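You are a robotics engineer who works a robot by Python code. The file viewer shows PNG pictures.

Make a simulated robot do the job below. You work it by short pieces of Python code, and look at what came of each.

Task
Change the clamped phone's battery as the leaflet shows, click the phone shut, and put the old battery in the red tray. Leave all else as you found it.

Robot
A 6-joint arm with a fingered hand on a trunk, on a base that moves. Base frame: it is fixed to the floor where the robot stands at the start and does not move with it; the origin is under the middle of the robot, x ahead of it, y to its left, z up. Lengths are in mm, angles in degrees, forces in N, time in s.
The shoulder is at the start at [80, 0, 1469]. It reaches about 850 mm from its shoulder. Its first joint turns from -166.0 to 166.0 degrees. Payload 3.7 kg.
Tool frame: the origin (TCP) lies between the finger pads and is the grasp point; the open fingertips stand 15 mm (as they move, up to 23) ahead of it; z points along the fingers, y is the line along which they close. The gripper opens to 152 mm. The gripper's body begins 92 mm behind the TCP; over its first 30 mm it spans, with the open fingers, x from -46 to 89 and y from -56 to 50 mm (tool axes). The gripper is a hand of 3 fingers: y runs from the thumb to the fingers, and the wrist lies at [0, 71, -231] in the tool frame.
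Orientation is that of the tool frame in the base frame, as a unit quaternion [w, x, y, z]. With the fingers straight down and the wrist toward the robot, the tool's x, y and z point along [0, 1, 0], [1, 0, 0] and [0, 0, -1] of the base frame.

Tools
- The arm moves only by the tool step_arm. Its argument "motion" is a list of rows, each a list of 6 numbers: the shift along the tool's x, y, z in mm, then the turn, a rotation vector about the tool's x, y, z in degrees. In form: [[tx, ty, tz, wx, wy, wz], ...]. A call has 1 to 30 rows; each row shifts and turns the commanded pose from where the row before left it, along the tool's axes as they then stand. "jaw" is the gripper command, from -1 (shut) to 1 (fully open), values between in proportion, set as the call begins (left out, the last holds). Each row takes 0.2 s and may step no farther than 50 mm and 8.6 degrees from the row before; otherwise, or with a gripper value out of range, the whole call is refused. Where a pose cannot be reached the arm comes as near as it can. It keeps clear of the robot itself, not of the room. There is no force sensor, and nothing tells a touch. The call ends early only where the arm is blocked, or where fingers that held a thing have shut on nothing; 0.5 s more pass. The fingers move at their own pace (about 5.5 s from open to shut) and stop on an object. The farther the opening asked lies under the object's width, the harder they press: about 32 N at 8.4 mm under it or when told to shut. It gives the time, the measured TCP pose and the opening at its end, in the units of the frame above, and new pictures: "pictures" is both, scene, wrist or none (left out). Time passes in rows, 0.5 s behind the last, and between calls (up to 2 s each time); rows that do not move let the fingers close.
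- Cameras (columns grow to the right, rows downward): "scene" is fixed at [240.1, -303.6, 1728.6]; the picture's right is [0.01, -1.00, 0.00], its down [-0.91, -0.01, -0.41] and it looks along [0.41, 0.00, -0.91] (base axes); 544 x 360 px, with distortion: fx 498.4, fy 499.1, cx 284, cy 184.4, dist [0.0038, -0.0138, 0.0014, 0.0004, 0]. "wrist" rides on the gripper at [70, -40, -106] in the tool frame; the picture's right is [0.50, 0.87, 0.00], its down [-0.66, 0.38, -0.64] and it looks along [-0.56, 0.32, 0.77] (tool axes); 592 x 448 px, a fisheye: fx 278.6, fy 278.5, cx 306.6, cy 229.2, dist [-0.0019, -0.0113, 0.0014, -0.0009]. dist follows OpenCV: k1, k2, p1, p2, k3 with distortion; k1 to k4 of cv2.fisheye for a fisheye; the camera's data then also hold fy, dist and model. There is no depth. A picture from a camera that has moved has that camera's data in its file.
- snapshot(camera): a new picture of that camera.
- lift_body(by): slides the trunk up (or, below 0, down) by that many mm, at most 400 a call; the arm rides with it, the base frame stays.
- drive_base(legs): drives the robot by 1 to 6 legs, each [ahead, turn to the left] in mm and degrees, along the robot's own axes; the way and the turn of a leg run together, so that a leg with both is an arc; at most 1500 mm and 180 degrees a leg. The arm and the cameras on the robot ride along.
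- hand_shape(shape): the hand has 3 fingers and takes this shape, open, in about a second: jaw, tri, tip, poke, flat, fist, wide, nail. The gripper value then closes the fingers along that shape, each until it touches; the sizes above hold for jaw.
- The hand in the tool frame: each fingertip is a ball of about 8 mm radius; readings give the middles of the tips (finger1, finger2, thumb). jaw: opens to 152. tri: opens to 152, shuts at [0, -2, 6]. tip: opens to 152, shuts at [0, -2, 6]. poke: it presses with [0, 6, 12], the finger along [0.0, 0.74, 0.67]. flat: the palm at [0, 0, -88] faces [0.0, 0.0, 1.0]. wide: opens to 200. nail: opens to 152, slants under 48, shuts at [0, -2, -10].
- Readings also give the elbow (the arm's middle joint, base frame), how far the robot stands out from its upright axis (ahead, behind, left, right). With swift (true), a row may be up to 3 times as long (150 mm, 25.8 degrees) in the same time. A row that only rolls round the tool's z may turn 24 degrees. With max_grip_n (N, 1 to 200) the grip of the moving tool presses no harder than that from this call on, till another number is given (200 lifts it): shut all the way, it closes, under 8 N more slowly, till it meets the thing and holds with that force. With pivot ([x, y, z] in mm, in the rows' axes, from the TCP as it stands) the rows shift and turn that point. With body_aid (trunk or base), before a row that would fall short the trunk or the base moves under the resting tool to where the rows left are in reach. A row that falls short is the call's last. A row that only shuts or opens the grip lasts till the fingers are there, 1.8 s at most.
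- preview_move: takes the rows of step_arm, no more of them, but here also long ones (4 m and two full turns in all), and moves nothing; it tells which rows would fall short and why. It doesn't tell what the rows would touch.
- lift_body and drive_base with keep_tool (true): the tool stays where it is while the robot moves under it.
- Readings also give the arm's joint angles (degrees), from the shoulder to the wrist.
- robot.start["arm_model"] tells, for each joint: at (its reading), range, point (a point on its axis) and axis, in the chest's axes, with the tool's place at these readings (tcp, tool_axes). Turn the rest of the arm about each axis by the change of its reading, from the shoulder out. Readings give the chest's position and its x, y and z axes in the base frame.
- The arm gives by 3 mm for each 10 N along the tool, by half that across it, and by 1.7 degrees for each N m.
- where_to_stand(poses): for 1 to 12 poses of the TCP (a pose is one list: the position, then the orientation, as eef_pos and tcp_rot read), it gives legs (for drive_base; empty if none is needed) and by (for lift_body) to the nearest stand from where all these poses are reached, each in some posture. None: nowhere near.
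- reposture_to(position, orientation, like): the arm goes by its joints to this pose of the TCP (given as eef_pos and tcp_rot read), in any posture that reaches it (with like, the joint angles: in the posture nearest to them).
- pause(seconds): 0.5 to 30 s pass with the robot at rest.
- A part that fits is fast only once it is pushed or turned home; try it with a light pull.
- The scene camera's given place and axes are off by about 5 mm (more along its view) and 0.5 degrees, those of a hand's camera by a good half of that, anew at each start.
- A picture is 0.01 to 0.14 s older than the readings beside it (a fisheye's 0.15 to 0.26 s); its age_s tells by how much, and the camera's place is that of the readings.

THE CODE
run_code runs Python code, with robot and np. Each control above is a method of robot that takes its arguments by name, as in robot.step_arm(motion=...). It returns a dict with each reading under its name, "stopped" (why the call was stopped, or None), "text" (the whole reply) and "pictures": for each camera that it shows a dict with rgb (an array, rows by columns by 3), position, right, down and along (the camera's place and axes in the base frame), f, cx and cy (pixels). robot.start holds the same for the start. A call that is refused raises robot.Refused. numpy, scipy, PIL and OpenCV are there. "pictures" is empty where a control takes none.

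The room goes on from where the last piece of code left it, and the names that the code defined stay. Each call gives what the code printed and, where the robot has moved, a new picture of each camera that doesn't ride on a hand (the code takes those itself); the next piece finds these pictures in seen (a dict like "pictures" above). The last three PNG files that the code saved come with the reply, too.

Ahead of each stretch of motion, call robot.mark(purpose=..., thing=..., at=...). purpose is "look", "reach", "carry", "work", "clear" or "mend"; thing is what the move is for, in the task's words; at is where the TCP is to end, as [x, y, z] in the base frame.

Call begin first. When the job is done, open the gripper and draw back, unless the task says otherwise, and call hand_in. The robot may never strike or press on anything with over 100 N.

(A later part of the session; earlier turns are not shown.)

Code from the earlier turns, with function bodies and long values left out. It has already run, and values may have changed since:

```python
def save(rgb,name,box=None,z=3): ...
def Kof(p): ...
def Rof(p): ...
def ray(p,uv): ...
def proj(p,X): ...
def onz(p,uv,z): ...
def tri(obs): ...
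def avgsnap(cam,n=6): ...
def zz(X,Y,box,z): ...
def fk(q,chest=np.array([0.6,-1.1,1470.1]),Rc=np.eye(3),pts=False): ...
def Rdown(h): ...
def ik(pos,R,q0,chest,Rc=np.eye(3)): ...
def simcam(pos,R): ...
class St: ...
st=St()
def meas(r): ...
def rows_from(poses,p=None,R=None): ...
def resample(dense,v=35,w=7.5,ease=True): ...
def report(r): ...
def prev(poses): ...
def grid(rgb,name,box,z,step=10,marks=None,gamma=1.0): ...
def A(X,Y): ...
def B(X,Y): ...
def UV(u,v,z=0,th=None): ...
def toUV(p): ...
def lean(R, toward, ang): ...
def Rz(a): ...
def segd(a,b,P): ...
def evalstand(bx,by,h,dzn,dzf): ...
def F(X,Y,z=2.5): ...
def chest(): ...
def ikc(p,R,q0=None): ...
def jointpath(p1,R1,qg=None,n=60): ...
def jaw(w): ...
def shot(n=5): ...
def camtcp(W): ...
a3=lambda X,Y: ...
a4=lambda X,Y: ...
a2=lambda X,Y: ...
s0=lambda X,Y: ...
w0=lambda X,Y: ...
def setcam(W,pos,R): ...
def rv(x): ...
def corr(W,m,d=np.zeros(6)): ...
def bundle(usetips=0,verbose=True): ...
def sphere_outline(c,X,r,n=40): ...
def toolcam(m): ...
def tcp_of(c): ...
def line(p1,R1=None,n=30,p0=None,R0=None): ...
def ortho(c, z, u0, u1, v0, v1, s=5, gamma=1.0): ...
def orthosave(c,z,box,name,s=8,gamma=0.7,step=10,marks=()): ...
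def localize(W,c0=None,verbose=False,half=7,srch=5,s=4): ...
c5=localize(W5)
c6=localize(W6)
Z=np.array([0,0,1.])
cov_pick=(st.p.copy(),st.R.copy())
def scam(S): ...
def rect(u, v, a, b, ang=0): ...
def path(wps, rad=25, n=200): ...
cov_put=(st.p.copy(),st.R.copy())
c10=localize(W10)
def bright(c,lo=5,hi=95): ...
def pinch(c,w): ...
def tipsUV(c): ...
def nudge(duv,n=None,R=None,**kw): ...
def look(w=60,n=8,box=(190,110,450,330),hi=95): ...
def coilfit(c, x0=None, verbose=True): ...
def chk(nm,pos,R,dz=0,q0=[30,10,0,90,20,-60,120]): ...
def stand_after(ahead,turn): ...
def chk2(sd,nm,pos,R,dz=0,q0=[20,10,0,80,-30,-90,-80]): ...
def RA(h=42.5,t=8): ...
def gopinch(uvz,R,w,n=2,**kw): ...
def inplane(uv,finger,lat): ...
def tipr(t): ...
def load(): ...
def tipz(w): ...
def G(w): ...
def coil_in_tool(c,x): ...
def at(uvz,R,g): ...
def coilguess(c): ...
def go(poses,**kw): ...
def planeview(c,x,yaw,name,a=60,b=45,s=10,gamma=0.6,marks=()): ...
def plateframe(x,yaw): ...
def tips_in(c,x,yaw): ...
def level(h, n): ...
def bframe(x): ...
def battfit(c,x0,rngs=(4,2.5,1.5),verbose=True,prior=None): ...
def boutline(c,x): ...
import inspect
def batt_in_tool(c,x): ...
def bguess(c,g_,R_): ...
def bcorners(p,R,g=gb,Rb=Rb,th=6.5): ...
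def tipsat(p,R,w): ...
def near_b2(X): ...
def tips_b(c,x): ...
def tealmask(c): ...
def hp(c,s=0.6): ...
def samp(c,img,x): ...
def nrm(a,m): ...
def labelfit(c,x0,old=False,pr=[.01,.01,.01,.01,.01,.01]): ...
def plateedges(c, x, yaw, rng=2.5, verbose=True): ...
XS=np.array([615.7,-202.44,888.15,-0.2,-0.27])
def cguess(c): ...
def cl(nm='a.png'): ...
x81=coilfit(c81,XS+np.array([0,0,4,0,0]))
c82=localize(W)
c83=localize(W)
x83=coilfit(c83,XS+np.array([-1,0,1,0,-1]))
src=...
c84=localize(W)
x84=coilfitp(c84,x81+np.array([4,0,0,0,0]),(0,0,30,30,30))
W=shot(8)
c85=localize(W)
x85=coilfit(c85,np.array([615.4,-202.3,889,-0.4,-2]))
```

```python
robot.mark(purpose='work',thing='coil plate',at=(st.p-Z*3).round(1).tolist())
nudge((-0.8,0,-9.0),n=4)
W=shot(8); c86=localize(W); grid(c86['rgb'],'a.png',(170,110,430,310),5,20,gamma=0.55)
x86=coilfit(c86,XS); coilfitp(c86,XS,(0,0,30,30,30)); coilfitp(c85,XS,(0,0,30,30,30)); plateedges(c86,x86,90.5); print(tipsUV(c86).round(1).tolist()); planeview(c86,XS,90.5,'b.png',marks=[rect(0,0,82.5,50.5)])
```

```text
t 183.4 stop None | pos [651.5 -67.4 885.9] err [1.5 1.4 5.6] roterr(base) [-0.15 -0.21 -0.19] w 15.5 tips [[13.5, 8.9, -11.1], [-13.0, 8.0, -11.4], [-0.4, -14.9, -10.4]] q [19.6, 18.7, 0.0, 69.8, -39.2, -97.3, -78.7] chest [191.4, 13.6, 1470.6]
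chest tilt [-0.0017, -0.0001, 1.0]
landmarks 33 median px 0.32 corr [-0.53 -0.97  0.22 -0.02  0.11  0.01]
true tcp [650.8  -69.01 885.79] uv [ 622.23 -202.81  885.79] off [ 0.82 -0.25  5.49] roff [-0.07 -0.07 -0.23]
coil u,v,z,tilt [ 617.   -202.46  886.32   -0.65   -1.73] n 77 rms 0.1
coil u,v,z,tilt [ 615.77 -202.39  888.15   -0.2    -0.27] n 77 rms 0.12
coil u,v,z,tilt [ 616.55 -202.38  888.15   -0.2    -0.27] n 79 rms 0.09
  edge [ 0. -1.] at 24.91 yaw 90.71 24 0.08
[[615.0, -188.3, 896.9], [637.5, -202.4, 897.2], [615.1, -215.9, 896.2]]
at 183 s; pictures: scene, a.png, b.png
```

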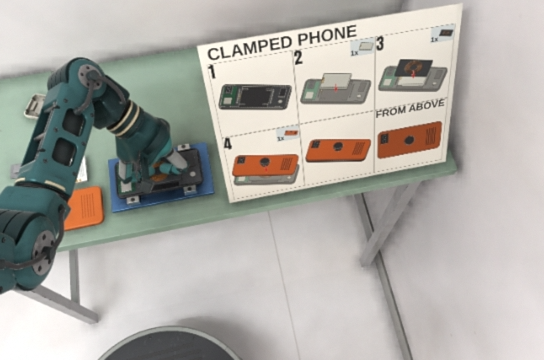

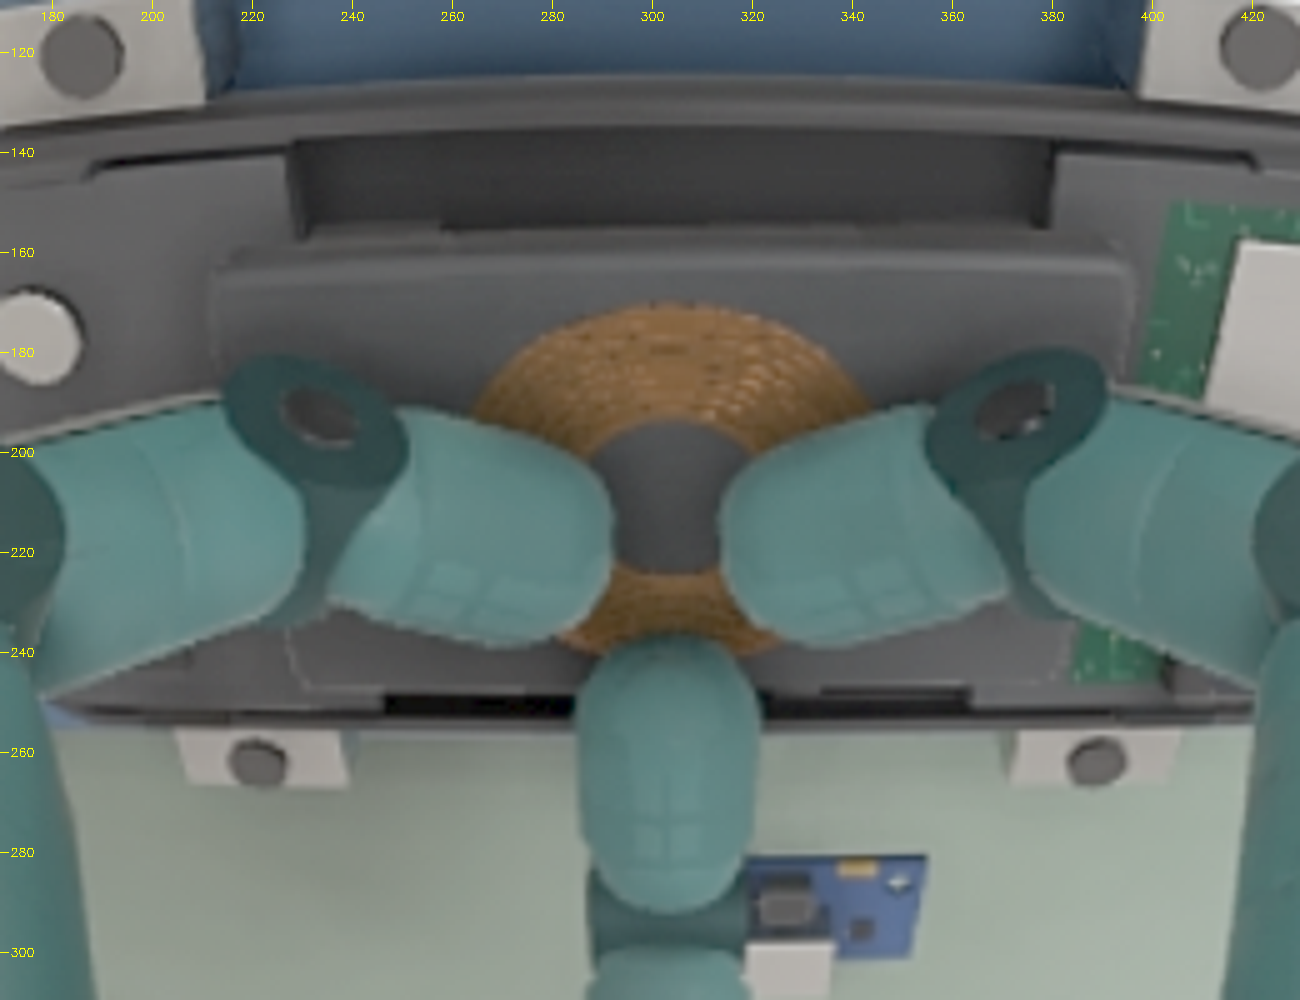

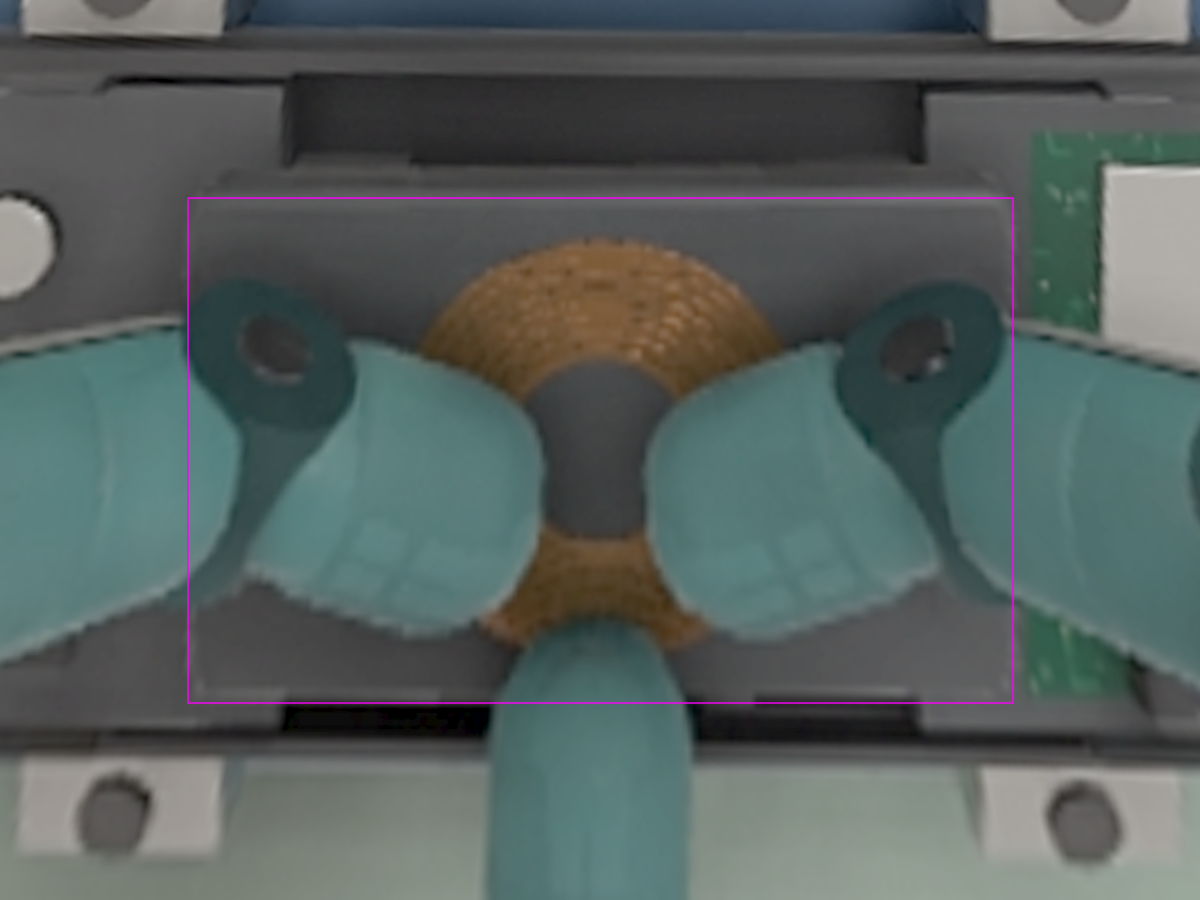

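```python
RL=RA(45,7); st.off=np.array([0.3,0.3,-0.6])
pL=UV(615.6,-202.4,891.0)-RL@G(56.5)-st.off; print(toUV(pL))
robot.mark(purpose='work',thing='coil plate',at=pL.round(1).tolist())
p=st.p.copy(); go([(p+Z*7,st.R),(p+Z*15,st.R)])
ps=line(pL+Z*8,RL,10)[1:]+[(pL+Z*6.2,RL),(pL+Z*4.6,RL)]
print([ikc(p,R)[0][5].round(1) for p,R in ps])
go(ps,jaw=jaw(62))
W=shot(8); c87=localize(W); grid(c87['rgb'],'a.png',(170,110,430,310),5,20,gamma=0.55)
x87=coilfit(c87,XS); plateedges(c87,x87,90.5); print(tips_in(c87,x87,90.5).tolist(),tipsUV(c87).round(1).tolist())
```

```text
[ 614.28 -184.16  889.65]
t 184.4 stop None | pos [648.7 -67.4 893.6] err [-1.3  1.4 -1.7] roterr(base) [ 0.11 -0.02 -0.06] w 13.7 tips [[12.5, 8.4, -9.4], [-13.4, 8.4, -9.7], [0.0, -15.2, -9.8]] q [19.7, 18.1, 0.0, 72.8, -39.3, -99.1, -80.4] chest [195.1, 13.0, 1468.5]
chest tilt [-0.0001, -0.0001, 1.0]
[np.float64(-101.3), np.float64(-103.1), np.float64(-104.9), np.float64(-106.6), np.float64(-108.2), np.float64(-109.8), np.float64(-111.4), np.float64(-112.8), np.float64(-114.2), np.float64(-113.9), np.float64(-113.5)]
t 186.9 stop None | pos [640.5 -51.6 893.9] err [ 1.4  0.8 -0.4] roterr(base) [0.03 0.2  0.15] w 61.4 tips [[34.5, 20.4, -1.0], [-33.7, 18.6, -0.3], [-0.7, -38.4, -0.6]] q [23.2, 24.1, 0.0, 63.6, -27.7, -113.1, -61.0] chest [195.0, 13.1, 1468.6]
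chest tilt [-0.0002, 0.0, 1.0]
landmarks 31 median px 0.24 corr [-0.97 -0.61  0.19  0.04 -0.14  0.02]
true tcp [640.17 -52.18 894.5 ] uv [ 615.33 -184.14  894.5 ] off [1.03 0.24 0.25] roff [0.3  0.07 0.07]
coil u,v,z,tilt [ 615.57 -202.48  888.22   -0.25   -0.24] n 176 rms 0.08
  edge [ 0. -1.] at 25.26 yaw 90.75 29 0.07
  edge [-1.  0.] at 40.89 yaw 90.74 25 0.07
[[57.9, 1.4, 12.6], [0.1, -33.7, 3.9], [-2.9, 32.1, 4.5]] [[613.6, -144.5, 900.6], [649.3, -202.1, 892.3], [583.5, -205.6, 892.6]]
at 187 s; pictures: scene, a.png
```

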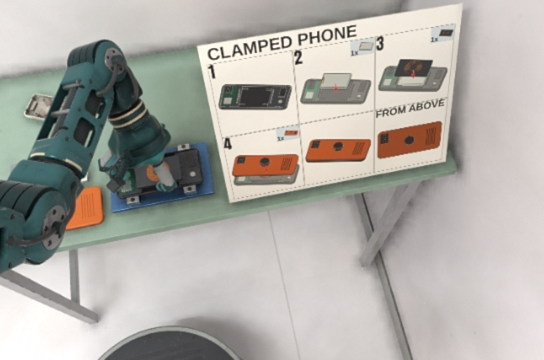

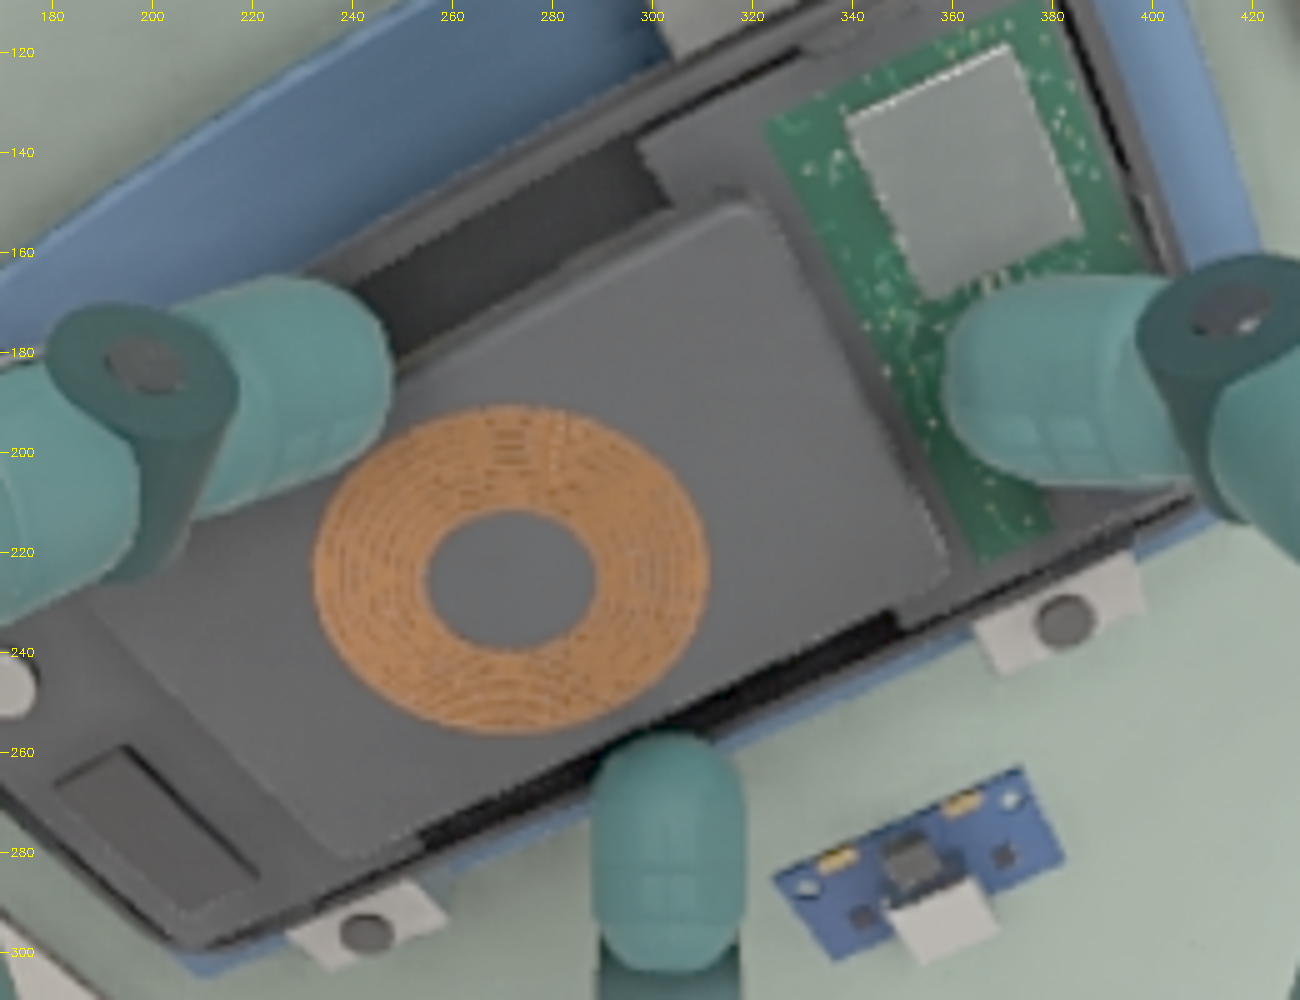

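```python
p=st.p+UV(-0.4,0,0)
go([(p-Z*2.2,st.R)])
go([(p-Z*4,st.R),(p-Z*5.0,st.R)]+[(p-Z*5.0,st.R)]*2,jaw=jaw(48),max_grip_n=3)
W=shot(8); c88=localize(W); grid(c88['rgb'],'a.png',(170,110,430,310),5,20,gamma=0.55)
x88=coilfit(c88,XS); print(tips_in(c88,x88,90.5).tolist())
nudge((0,0,4.5),n=3)
W=shot(8); c89=localize(W); grid(c89['rgb'],'b.png',(170,110,430,310),5,20,gamma=0.55)
x89=coilfit(c89,XS); plateedges(c89,x89,90.5); print(tips_in(c89,x89,90.5).tolist())
```

```text
t 187.6 stop None | pos [640.7 -51.  893.1] err [2.  1.5 1. ] roterr(base) [ 0.01 -0.15 -0.02] w 61.1 tips [[34.5, 20.4, -1.0], [-32.4, 18.8, -1.4], [0.5, -38.7, -1.7]] q [23.2, 24.1, 0.0, 63.4, -27.7, -112.8, -60.8] chest [194.0, 13.0, 1468.9]
chest tilt [-0.0006, 0.0001, 1.0]
t 188.5 stop None | pos [640.3 -53.3 891.4] err [ 1.6 -0.8  2.1] roterr(base) [-0.07  0.25  0.16] w 56.3 tips [[28.5, 16.9, -4.2], [-29.8, 18.4, -4.3], [0.0, -38.4, -1.5]] q [23.2, 24.2, 0.0, 62.7, -27.7, -112.4, -60.6] chest [194.0, 12.9, 1468.9]
chest tilt [-0.0006, 0.0, 1.0]
landmarks 27 median px 0.35 corr [-0.07 -1.67 -0.14  0.05 -0.05  0.02]
true tcp [640.11 -52.99 890.48] uv [ 615.1  -184.92  890.48] off [ 1.36 -0.49  1.22] roff [0.13 0.16 0.12]
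coil u,v,z,tilt [ 615.82 -202.5   888.03   -0.27   -0.36] n 176 rms 0.08
[[49.9, 1.6, 11.0], [2.0, -31.1, 4.4], [-3.2, 32.9, 1.8]]
t 189.6 stop None | pos [640.4 -50.2 894. ] err [1.7 2.3 0.2] roterr(base) [0.08 0.3  0.26] w 55.6 tips [[28.5, 15.9, -5.9], [-30.1, 16.9, -4.6], [0.5, -35.8, -3.0]] q [23.1, 23.9, 0.0, 63.9, -27.7, -113.2, -61.0] chest [194.6, 12.8, 1469.5]
chest tilt [0.0001, 0.0, 1.0]
landmarks 29 median px 0.26 corr [ 0.28 -1.29 -0.98  0.06 -0.18  0.06]
true tcp [640.27 -51.64 893.6 ] uv [ 615.54 -183.63  893.6 ] off [ 1.52  0.86 -0.16] roff [0.26 0.11 0.15]
coil u,v,z,tilt [ 615.74 -202.47  888.15   -0.28   -0.21] n 171 rms 0.07
  edge [ 0. -1.] at 25.24 yaw 90.55 26 0.11
  edge [-1.  0.] at 40.93 yaw 90.89 27 0.09
[[50.3, 1.9, 15.7], [2.1, -30.5, 7.7], [-0.3, 30.4, 6.3]]
at 190 s; pictures: scene, a.png, b.png
```

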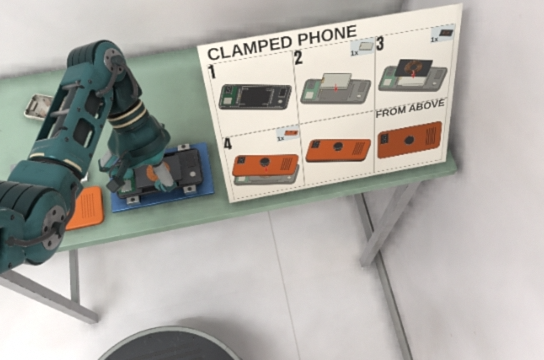

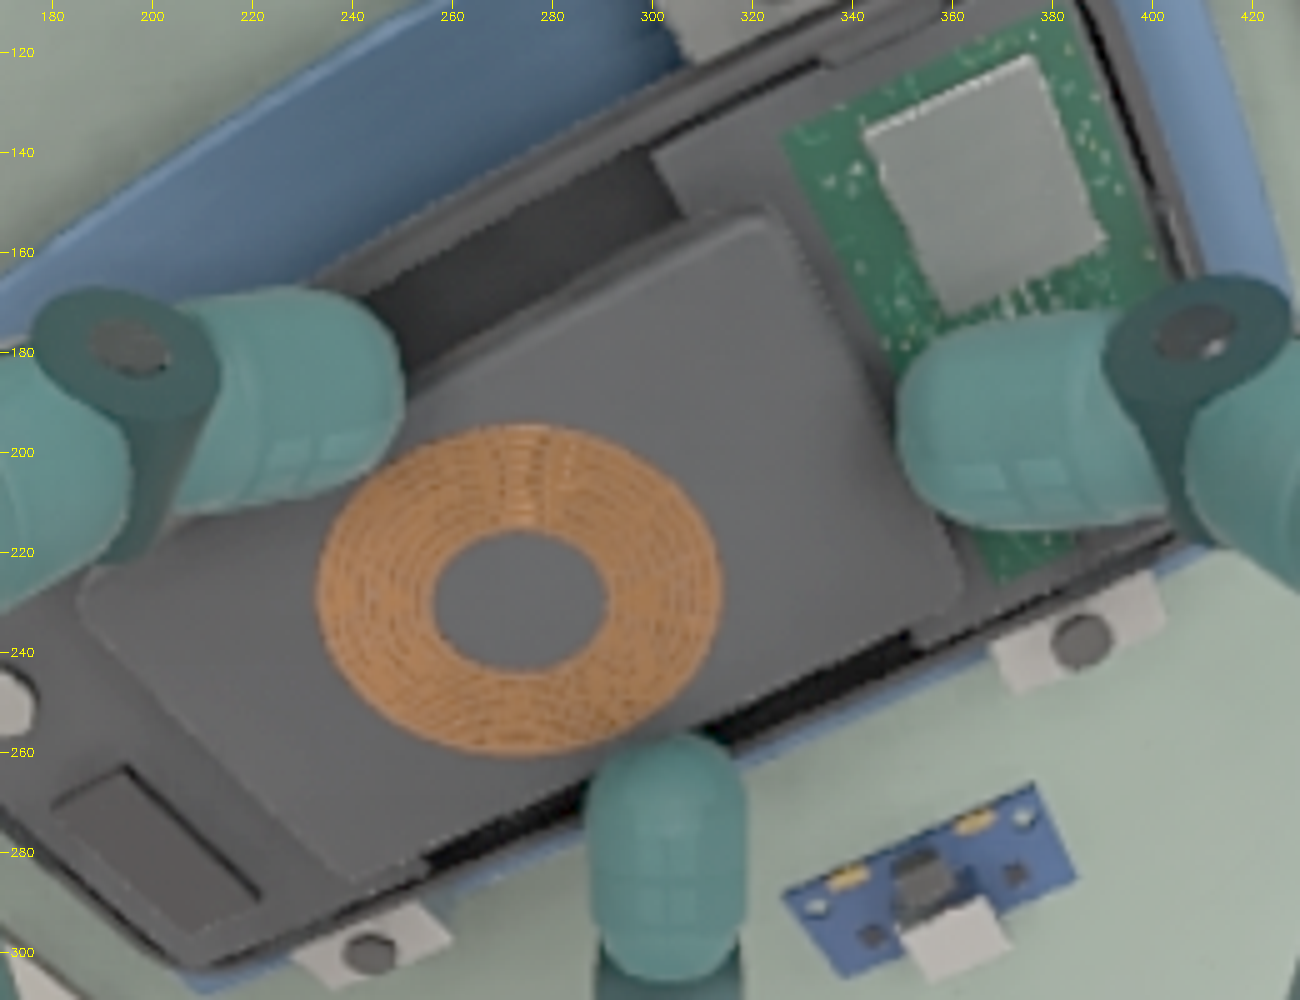

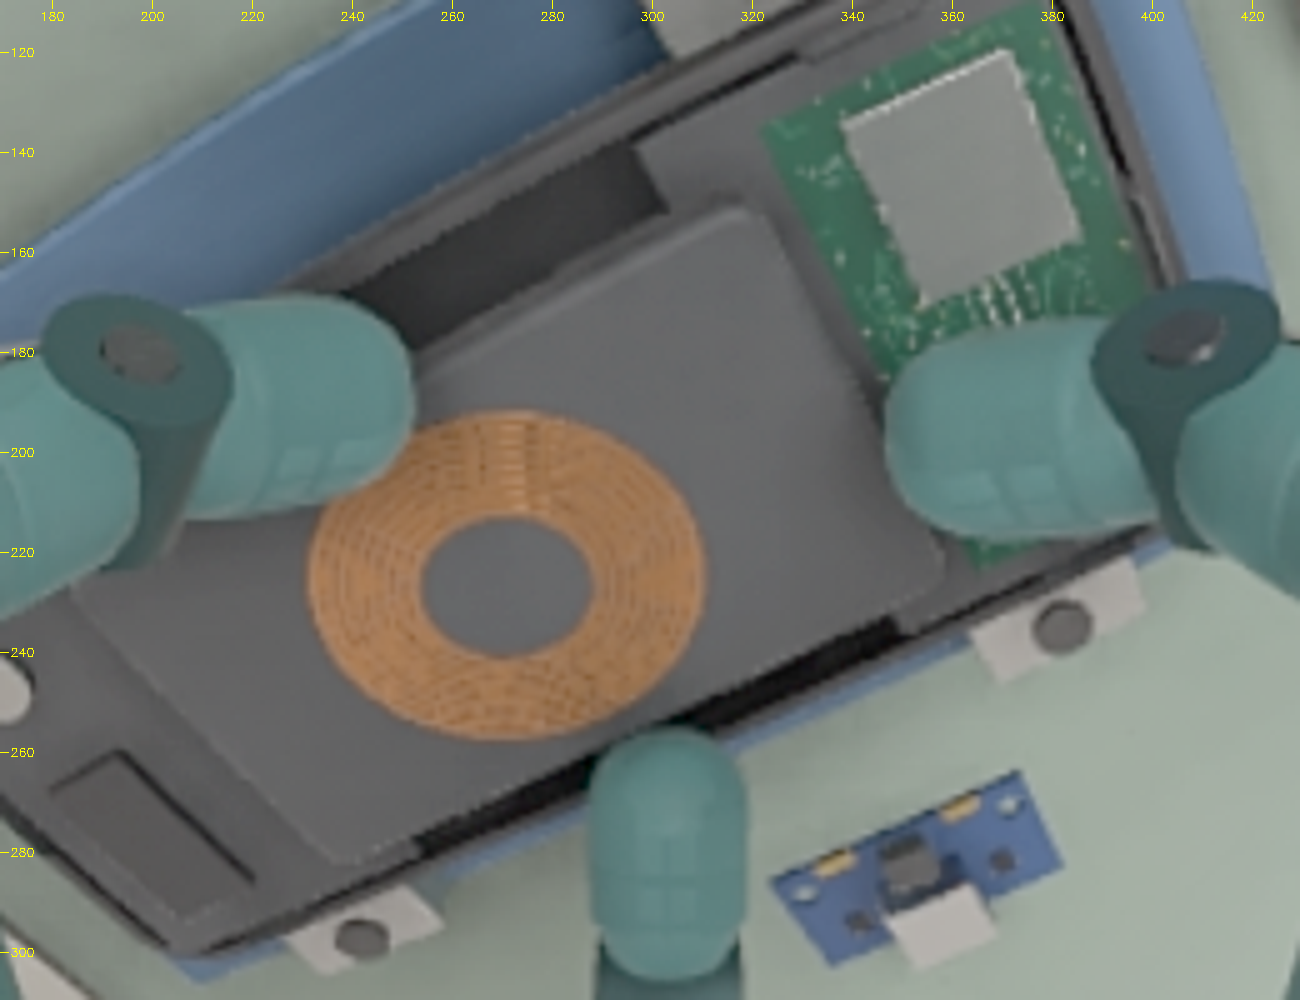

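```python
print(cov_pick,cov_put)
RV=Rdown(122); st.off=np.array([0.2,-1.8,0.6])
pK=UV(580.3,-11.7,865.0)-st.off; u_,v_,z_=toUV(pK)
p0=toUV(st.p)
ps=path([(UV(p0[0],p0[1],898),RA(48,7),4),(UV(p0[0]-2,p0[1]+14,905),RA(62,5),12),(UV(u_+3,v_-20,898),RV,26),(UV(u_,v_,z_+22),RV,10)],rad=12)
q=st.r['joint angles']
for i,(p,R) in enumerate(ps+[(pK,RV)]):
    q,e=ikc(p,R,q); print(i,q.round(),round(e,1),tipsat(p,R,44).round().tolist())
t=robot.preview_move(motion=rows_from(ps+[(pK,RV)]))['text']; print(t)
if t.startswith('every'):
    robot.mark(purpose='reach',thing='phone cover',at=pK.round(1).tolist())
    go(ps,jaw=jaw(36)); W=shot(8); c90=localize(W); save(W['rgb'],'a.png',None,2.0); print(tipsUV(c90).round(1))
    save(np.concatenate([c5['rgb'],c10['rgb']],1),'b.png',None,1.3)
```

```text
(array([643.88, -69.15, 889.12]), array([[-0.85, -0.53,  0.  ],
       [-0.53,  0.85,  0.  ],
       [-0.  , -0.  , -1.  ]])) (array([567.03, 114.15, 863.2 ]), array([[-0.85, -0.53,  0.  ],
       [-0.53,  0.85,  0.  ],
       [-0.  , -0.  , -1.  ]]))
0 [  23.   23.    0.   65.  -28. -113.  -63.] 0.0 [[612.0, -156.0, 909.0], [641.0, -198.0, 903.0], [589.0, -202.0, 903.0]]
1 [  21.   21.    0.   69.  -31. -112.  -68.] 0.0 [[607.0, -151.0, 913.0], [642.0, -190.0, 908.0], [591.0, -200.0, 908.0]]
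2 [  19.   19.    0.   73.  -34. -110.  -74.] 0.0 [[603.0, -145.0, 916.0], [642.0, -179.0, 912.0], [593.0, -195.0, 911.0]]
3 [  16.   16.    0.   78.  -36. -109.  -78.] 0.0 [[596.0, -130.0, 916.0], [639.0, -159.0, 913.0], [593.0, -182.0, 913.0]]
4 [  13.   14.    0.   82.  -37. -107.  -82.] 0.0 [[590.0, -115.0, 915.0], [636.0, -138.0, 912.0], [592.0, -167.0, 912.0]]
5 [  10.   11.    0.   86.  -38. -105.  -86.] 0.0 [[583.0, -100.0, 914.0], [632.0, -117.0, 912.0], [592.0, -151.0, 911.0]]
6 [   6.    8.    0.   89.  -38. -102.  -89.] 0.0 [[577.0, -85.0, 913.0], [628.0, -96.0, 911.0], [593.0, -135.0, 910.0]]
7 [   3.    6.    0.   92.  -39. -100.  -92.] 0.0 [[571.0, -71.0, 912.0], [623.0, -76.0, 910.0], [593.0, -118.0, 910.0]]
8 [ -1.   4.   0.  94. -39. -97. -95.] 0.0 [[565.0, -57.0, 910.0], [617.0, -55.0, 910.0], [593.0, -101.0, 909.0]]
9 [ -4.   2.   0.  96. -39. -95. -97.] 0.0 [[560.0, -44.0, 909.0], [612.0, -35.0, 909.0], [594.0, -84.0, 908.0]]
10 [  -8.   -0.    0.   98.  -40.  -92. -100.] 0.0 [[556.0, -30.0, 908.0], [605.0, -15.0, 908.0], [594.0, -66.0, 908.0]]
11 [-11.  -1.   0.  98. -40. -91. -99.] 0.0 [[553.0, -17.0, 903.0], [602.0, 0.0, 903.0], [593.0, -51.0, 903.0]]
12 [-12.  -1.   0.  97. -40. -91. -98.] 0.0 [[552.0, -9.0, 898.0], [600.0, 9.0, 898.0], [591.0, -42.0, 898.0]]
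13 [-13.  -1.   0.  96. -40. -91. -97.] 0.0 [[551.0, -5.0, 896.0], [600.0, 13.0, 896.0], [591.0, -38.0, 896.0]]
14 [-13.  -0.   0.  91. -40. -88. -93.] 0.0 [[551.0, -5.0, 874.0], [600.0, 13.0, 874.0], [591.0, -38.0, 874.0]]
every row is in reach
fingertips at the last pose, as now bent (base frame): [[539.0, 111.0, 871.0], [587.0, 143.0, 870.0], [590.0, 82.0, 867.0]]
t 190.9 stop stopped in row 5: the held thing left the tool; the commanded pose is now the measured one | pos [625.6 -15.5 906.1] err [  55.7 -126.5   19.7] roterr(base) [  2.08   3.92 -49.71] w 38.4 tips [[23.7, 12.6, -10.3], [-23.8, 13.4, -10.3], [-0.4, -29.1, -9.9]] q [14.2, 14.8, 0.0, 80.4, -36.2, -108.0, -80.5] chest [194.5, 16.0, 1469.5]
chest tilt [-0.0006, 0.0005, 1.0]
landmarks 12 median px 0.15 corr [ 1.23 -1.25  1.65 -0.28 -0.08 -0.93]
true tcp [626.15 -19.54 904.25] uv [ 608.4  -149.3   904.25] off [ 0.55 -4.04 -1.85] roff [-0.21 -0.04 -1.16]
[[ 594.9 -127.   916.4]
 [ 636.  -150.7  913.6]
 [ 594.1 -175.1  912.9]]
at 191 s; pictures: scene, a.png, b.png
```

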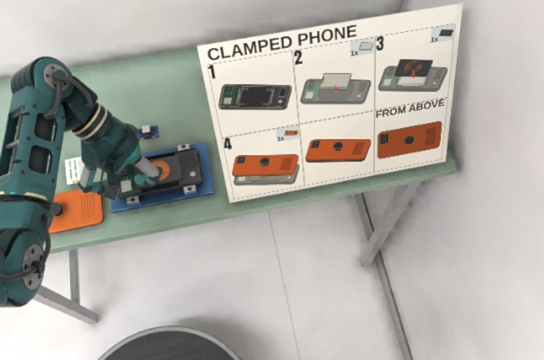

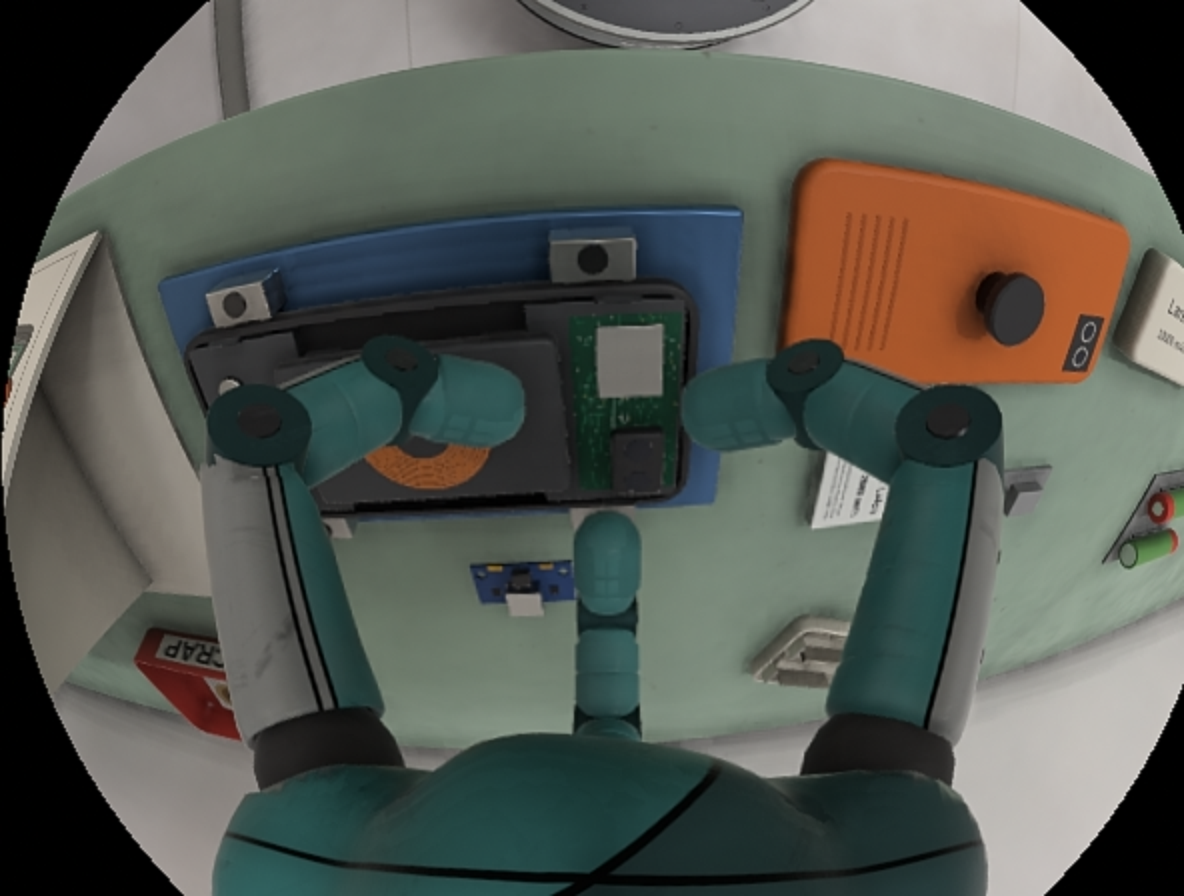

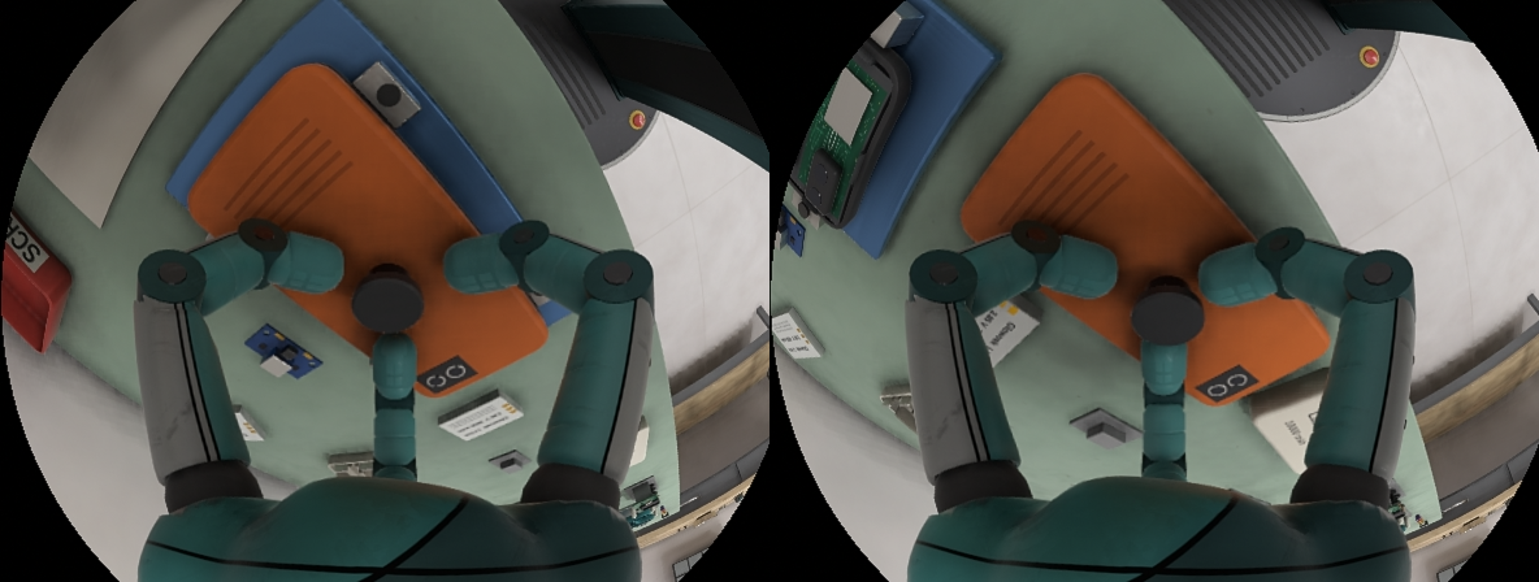

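```python
coilfitp(c90,XS,(0,0,30,30,30))
ps=path([(UV(u_+3,v_-20,898),RV,26),(UV(u_,v_,z_+19),RV,10)],rad=12)
go(ps); W=shot(8); c91=localize(W); save(W['rgb'],'a.png',None,2.0); print(tipsUV(c91).round(1))
orthosave(c91,880.5,(555,605,-37,13),'b.png',14,0.6)
print(robot.preview_move(motion=[[0,0,0,0,0,0]])['text']); print([(st.p+st.R@np.array(t)).round(1).tolist() for t in st.r['fingertips']])
for nm in ('c5','c6','c7','c8','c9','c10'):
    c=globals().get(nm)
    if c is not None and 'tcp' in c: print(nm,toUV(c['tcp']).round(2),c['r']['fingertips'],c['r']['grip_width'],c['r']['chest axes'][2],toUV(c['cmd'][0]).round(1))
```

```text
coil u,v,z,tilt [ 615.6  -202.37  888.15   -0.2    -0.27] n 66 rms 0.22
t 193.3 stop None | pos [568.3 111.4 881.1] err [-1.6  0.4 -2.3] roterr(base) [-0.11 -0.03 -0.09] w 35.7 tips [[23.7, 12.6, -10.3], [-22.6, 12.7, -9.9], [-0.8, -27.5, -10.0]] q [-13.3, -0.8, 0.0, 95.1, -40.0, -90.9, -95.7] chest [194.7, 13.5, 1469.0]
chest tilt [0.0, 0.0, 1.0]
landmarks 17 median px 0.43 corr [ 0.75 -3.25  1.22 -0.1   0.08  0.01]
true tcp [569.57 107.21 882.44] uv [579.41 -13.55 882.44] off [-0.29 -3.8  -0.96] roff [-0.19  0.07 -0.31]
[[552.9  -9.6 892.8]
 [596.4   6.  892.3]
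 [589.4 -39.1 892.5]]
every row is in reach
fingertips at the last pose, as now bent (base frame): [[543.0, 110.0, 892.0], [582.0, 135.0, 892.0], [583.0, 88.0, 892.0]]
[[543.1, 109.1, 893.7], [582.3, 133.8, 893.3], [585.1, 88.1, 893.4]]
c5 [ 613.23 -201.76  892.93] [[24.8, 14.3, -10.3], [-25.2, 15.3, -9.5], [0.9, -29.2, -8.9]] 41.1 [0.0, 0.0, 1.0] [ 613.4 -200.3  892. ]
c6 [ 614.2  -202.92  888.95] [[13.9, 8.0, -10.5], [-14.7, 9.6, -10.1], [0.3, -18.7, -10.9]] 20.1 [0.0001, 0.0001, 1.0] [ 615.4 -201.5  889.1]
c7 [ 614.48 -204.37  917.78] [[12.2, 6.6, -12.1], [-14.7, 9.6, -10.1], [0.3, -18.7, -10.9]] 20.1 [0.0001, -0.0001, 1.0] [ 615.4 -201.5  919.1]
c8 [577.58 -11.82 867.18] [[12.2, 6.6, -12.1], [-14.7, 9.6, -10.1], [0.3, -18.7, -10.9]] 20.1 [0.0, 0.0, 1.0] [578.4  -6.2 867. ]
c9 [578.12 -10.79 864.88] [[12.2, 6.6, -12.1], [-14.7, 9.6, -10.1], [0.7, -17.6, -11.6]] 20.6 [-0.0005, 0.0, 1.0] [578.4  -6.2 863.2]
c10 [578.51 -11.84 865.4 ] [[22.2, 12.8, -12.5], [-22.3, 11.8, -11.9], [0.1, -28.7, -11.0]] 41.3 [-0.0006, -0.0002, 1.0] [578.4  -6.2 863.2]
at 193 s; pictures: scene, a.png, b.png
```

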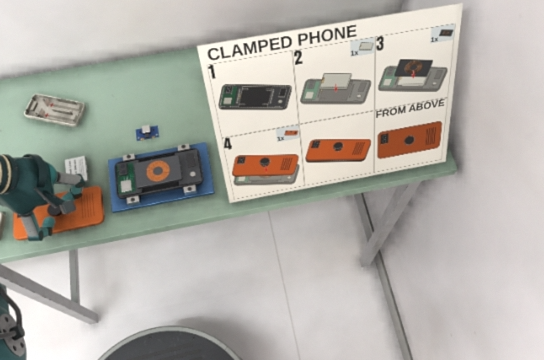

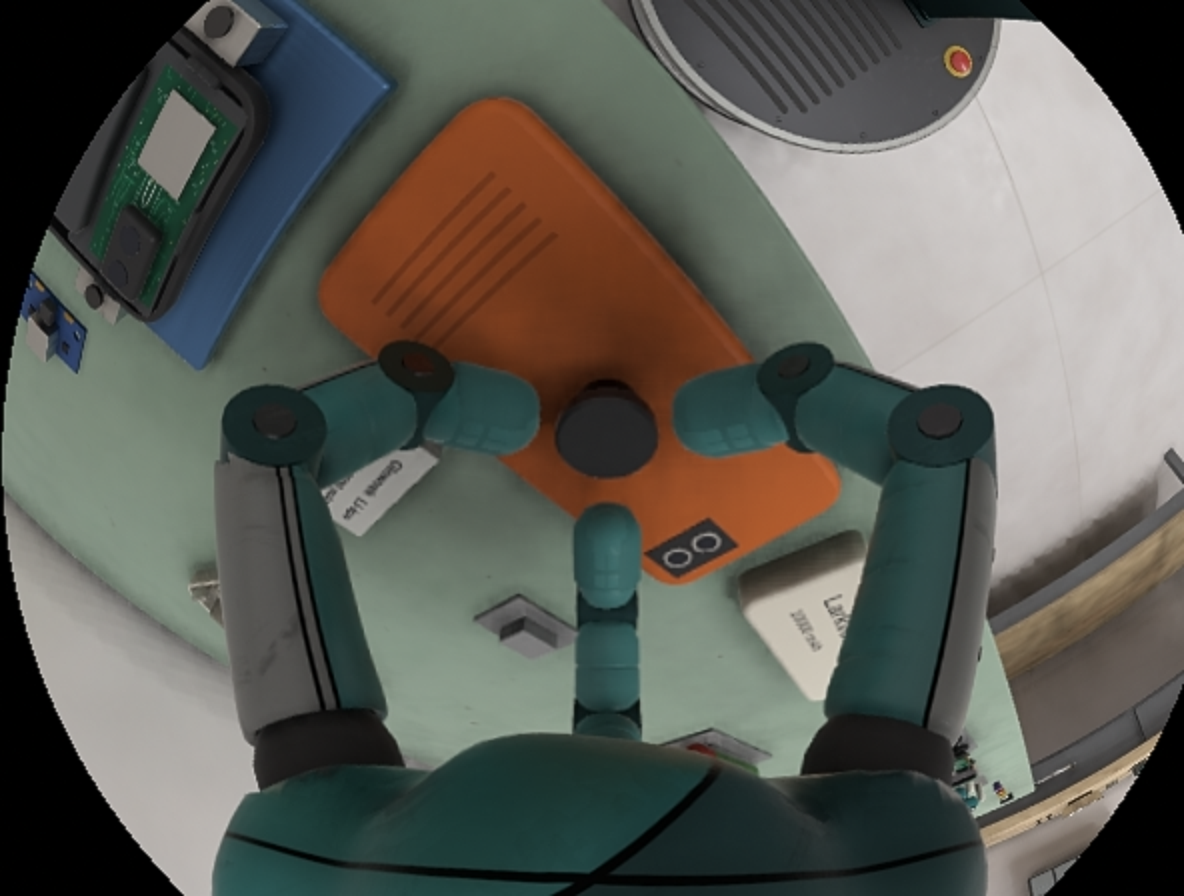

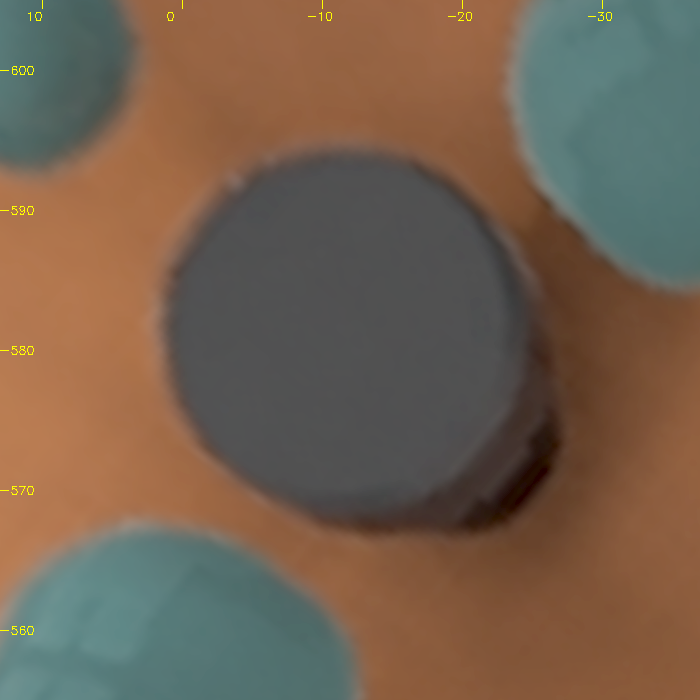

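```python
p=st.p+UV(1.2,1.9,-16.6)
go(line(p,st.R,5)[1:])
go([(p,st.R)]*6,jaw=jaw(6),max_grip_n=20)
W=shot(8); c92=localize(W); save(W['rgb'],'a.png',None,2.0); print(tipsUV(c92).round(1)); save(c6['rgb'],'b.png',None,2.0)
```

```text
t 194.4 stop None | pos [568.6 112.2 866.2] err [-2.  -0.9 -0.6] roterr(base) [-0.11 -0.03 -0.2 ] w 35.8 tips [[23.7, 12.6, -10.3], [-22.6, 12.7, -9.9], [-0.8, -27.5, -10.0]] q [-13.4, -0.3, 0.0, 91.2, -40.0, -88.4, -93.3] chest [194.5, 13.4, 1469.0]
chest tilt [-0.0001, 0.0, 1.0]
t 196.3 stop None | pos [569.3 113.  865.6] err [-1.3 -0.1 -1.2] roterr(base) [ 0.   0.  -0.2] w 23.7 tips [[15.3, 8.9, -12.2], [-15.3, 7.3, -13.1], [-0.7, -17.8, -12.1]] q [-13.3, -0.3, 0.0, 91.0, -39.9, -88.2, -93.2] chest [194.6, 13.5, 1469.0]
chest tilt [0.0, 0.0, 1.0]
landmarks 15 median px 0.57 corr [-1.2  -2.22  1.27 -0.08  0.19 -0.07]
true tcp [569.67 109.2  866.2 ] uv [579.92 -11.62 866.2 ] off [-0.96 -3.91 -0.6 ] roff [-0.08  0.24 -0.37]
[[562.6  -8.4 878.5]
 [591.9   0.4 879.2]
 [586.6 -28.1 878.3]]
at 196 s; pictures: scene, a.png, b.png
```

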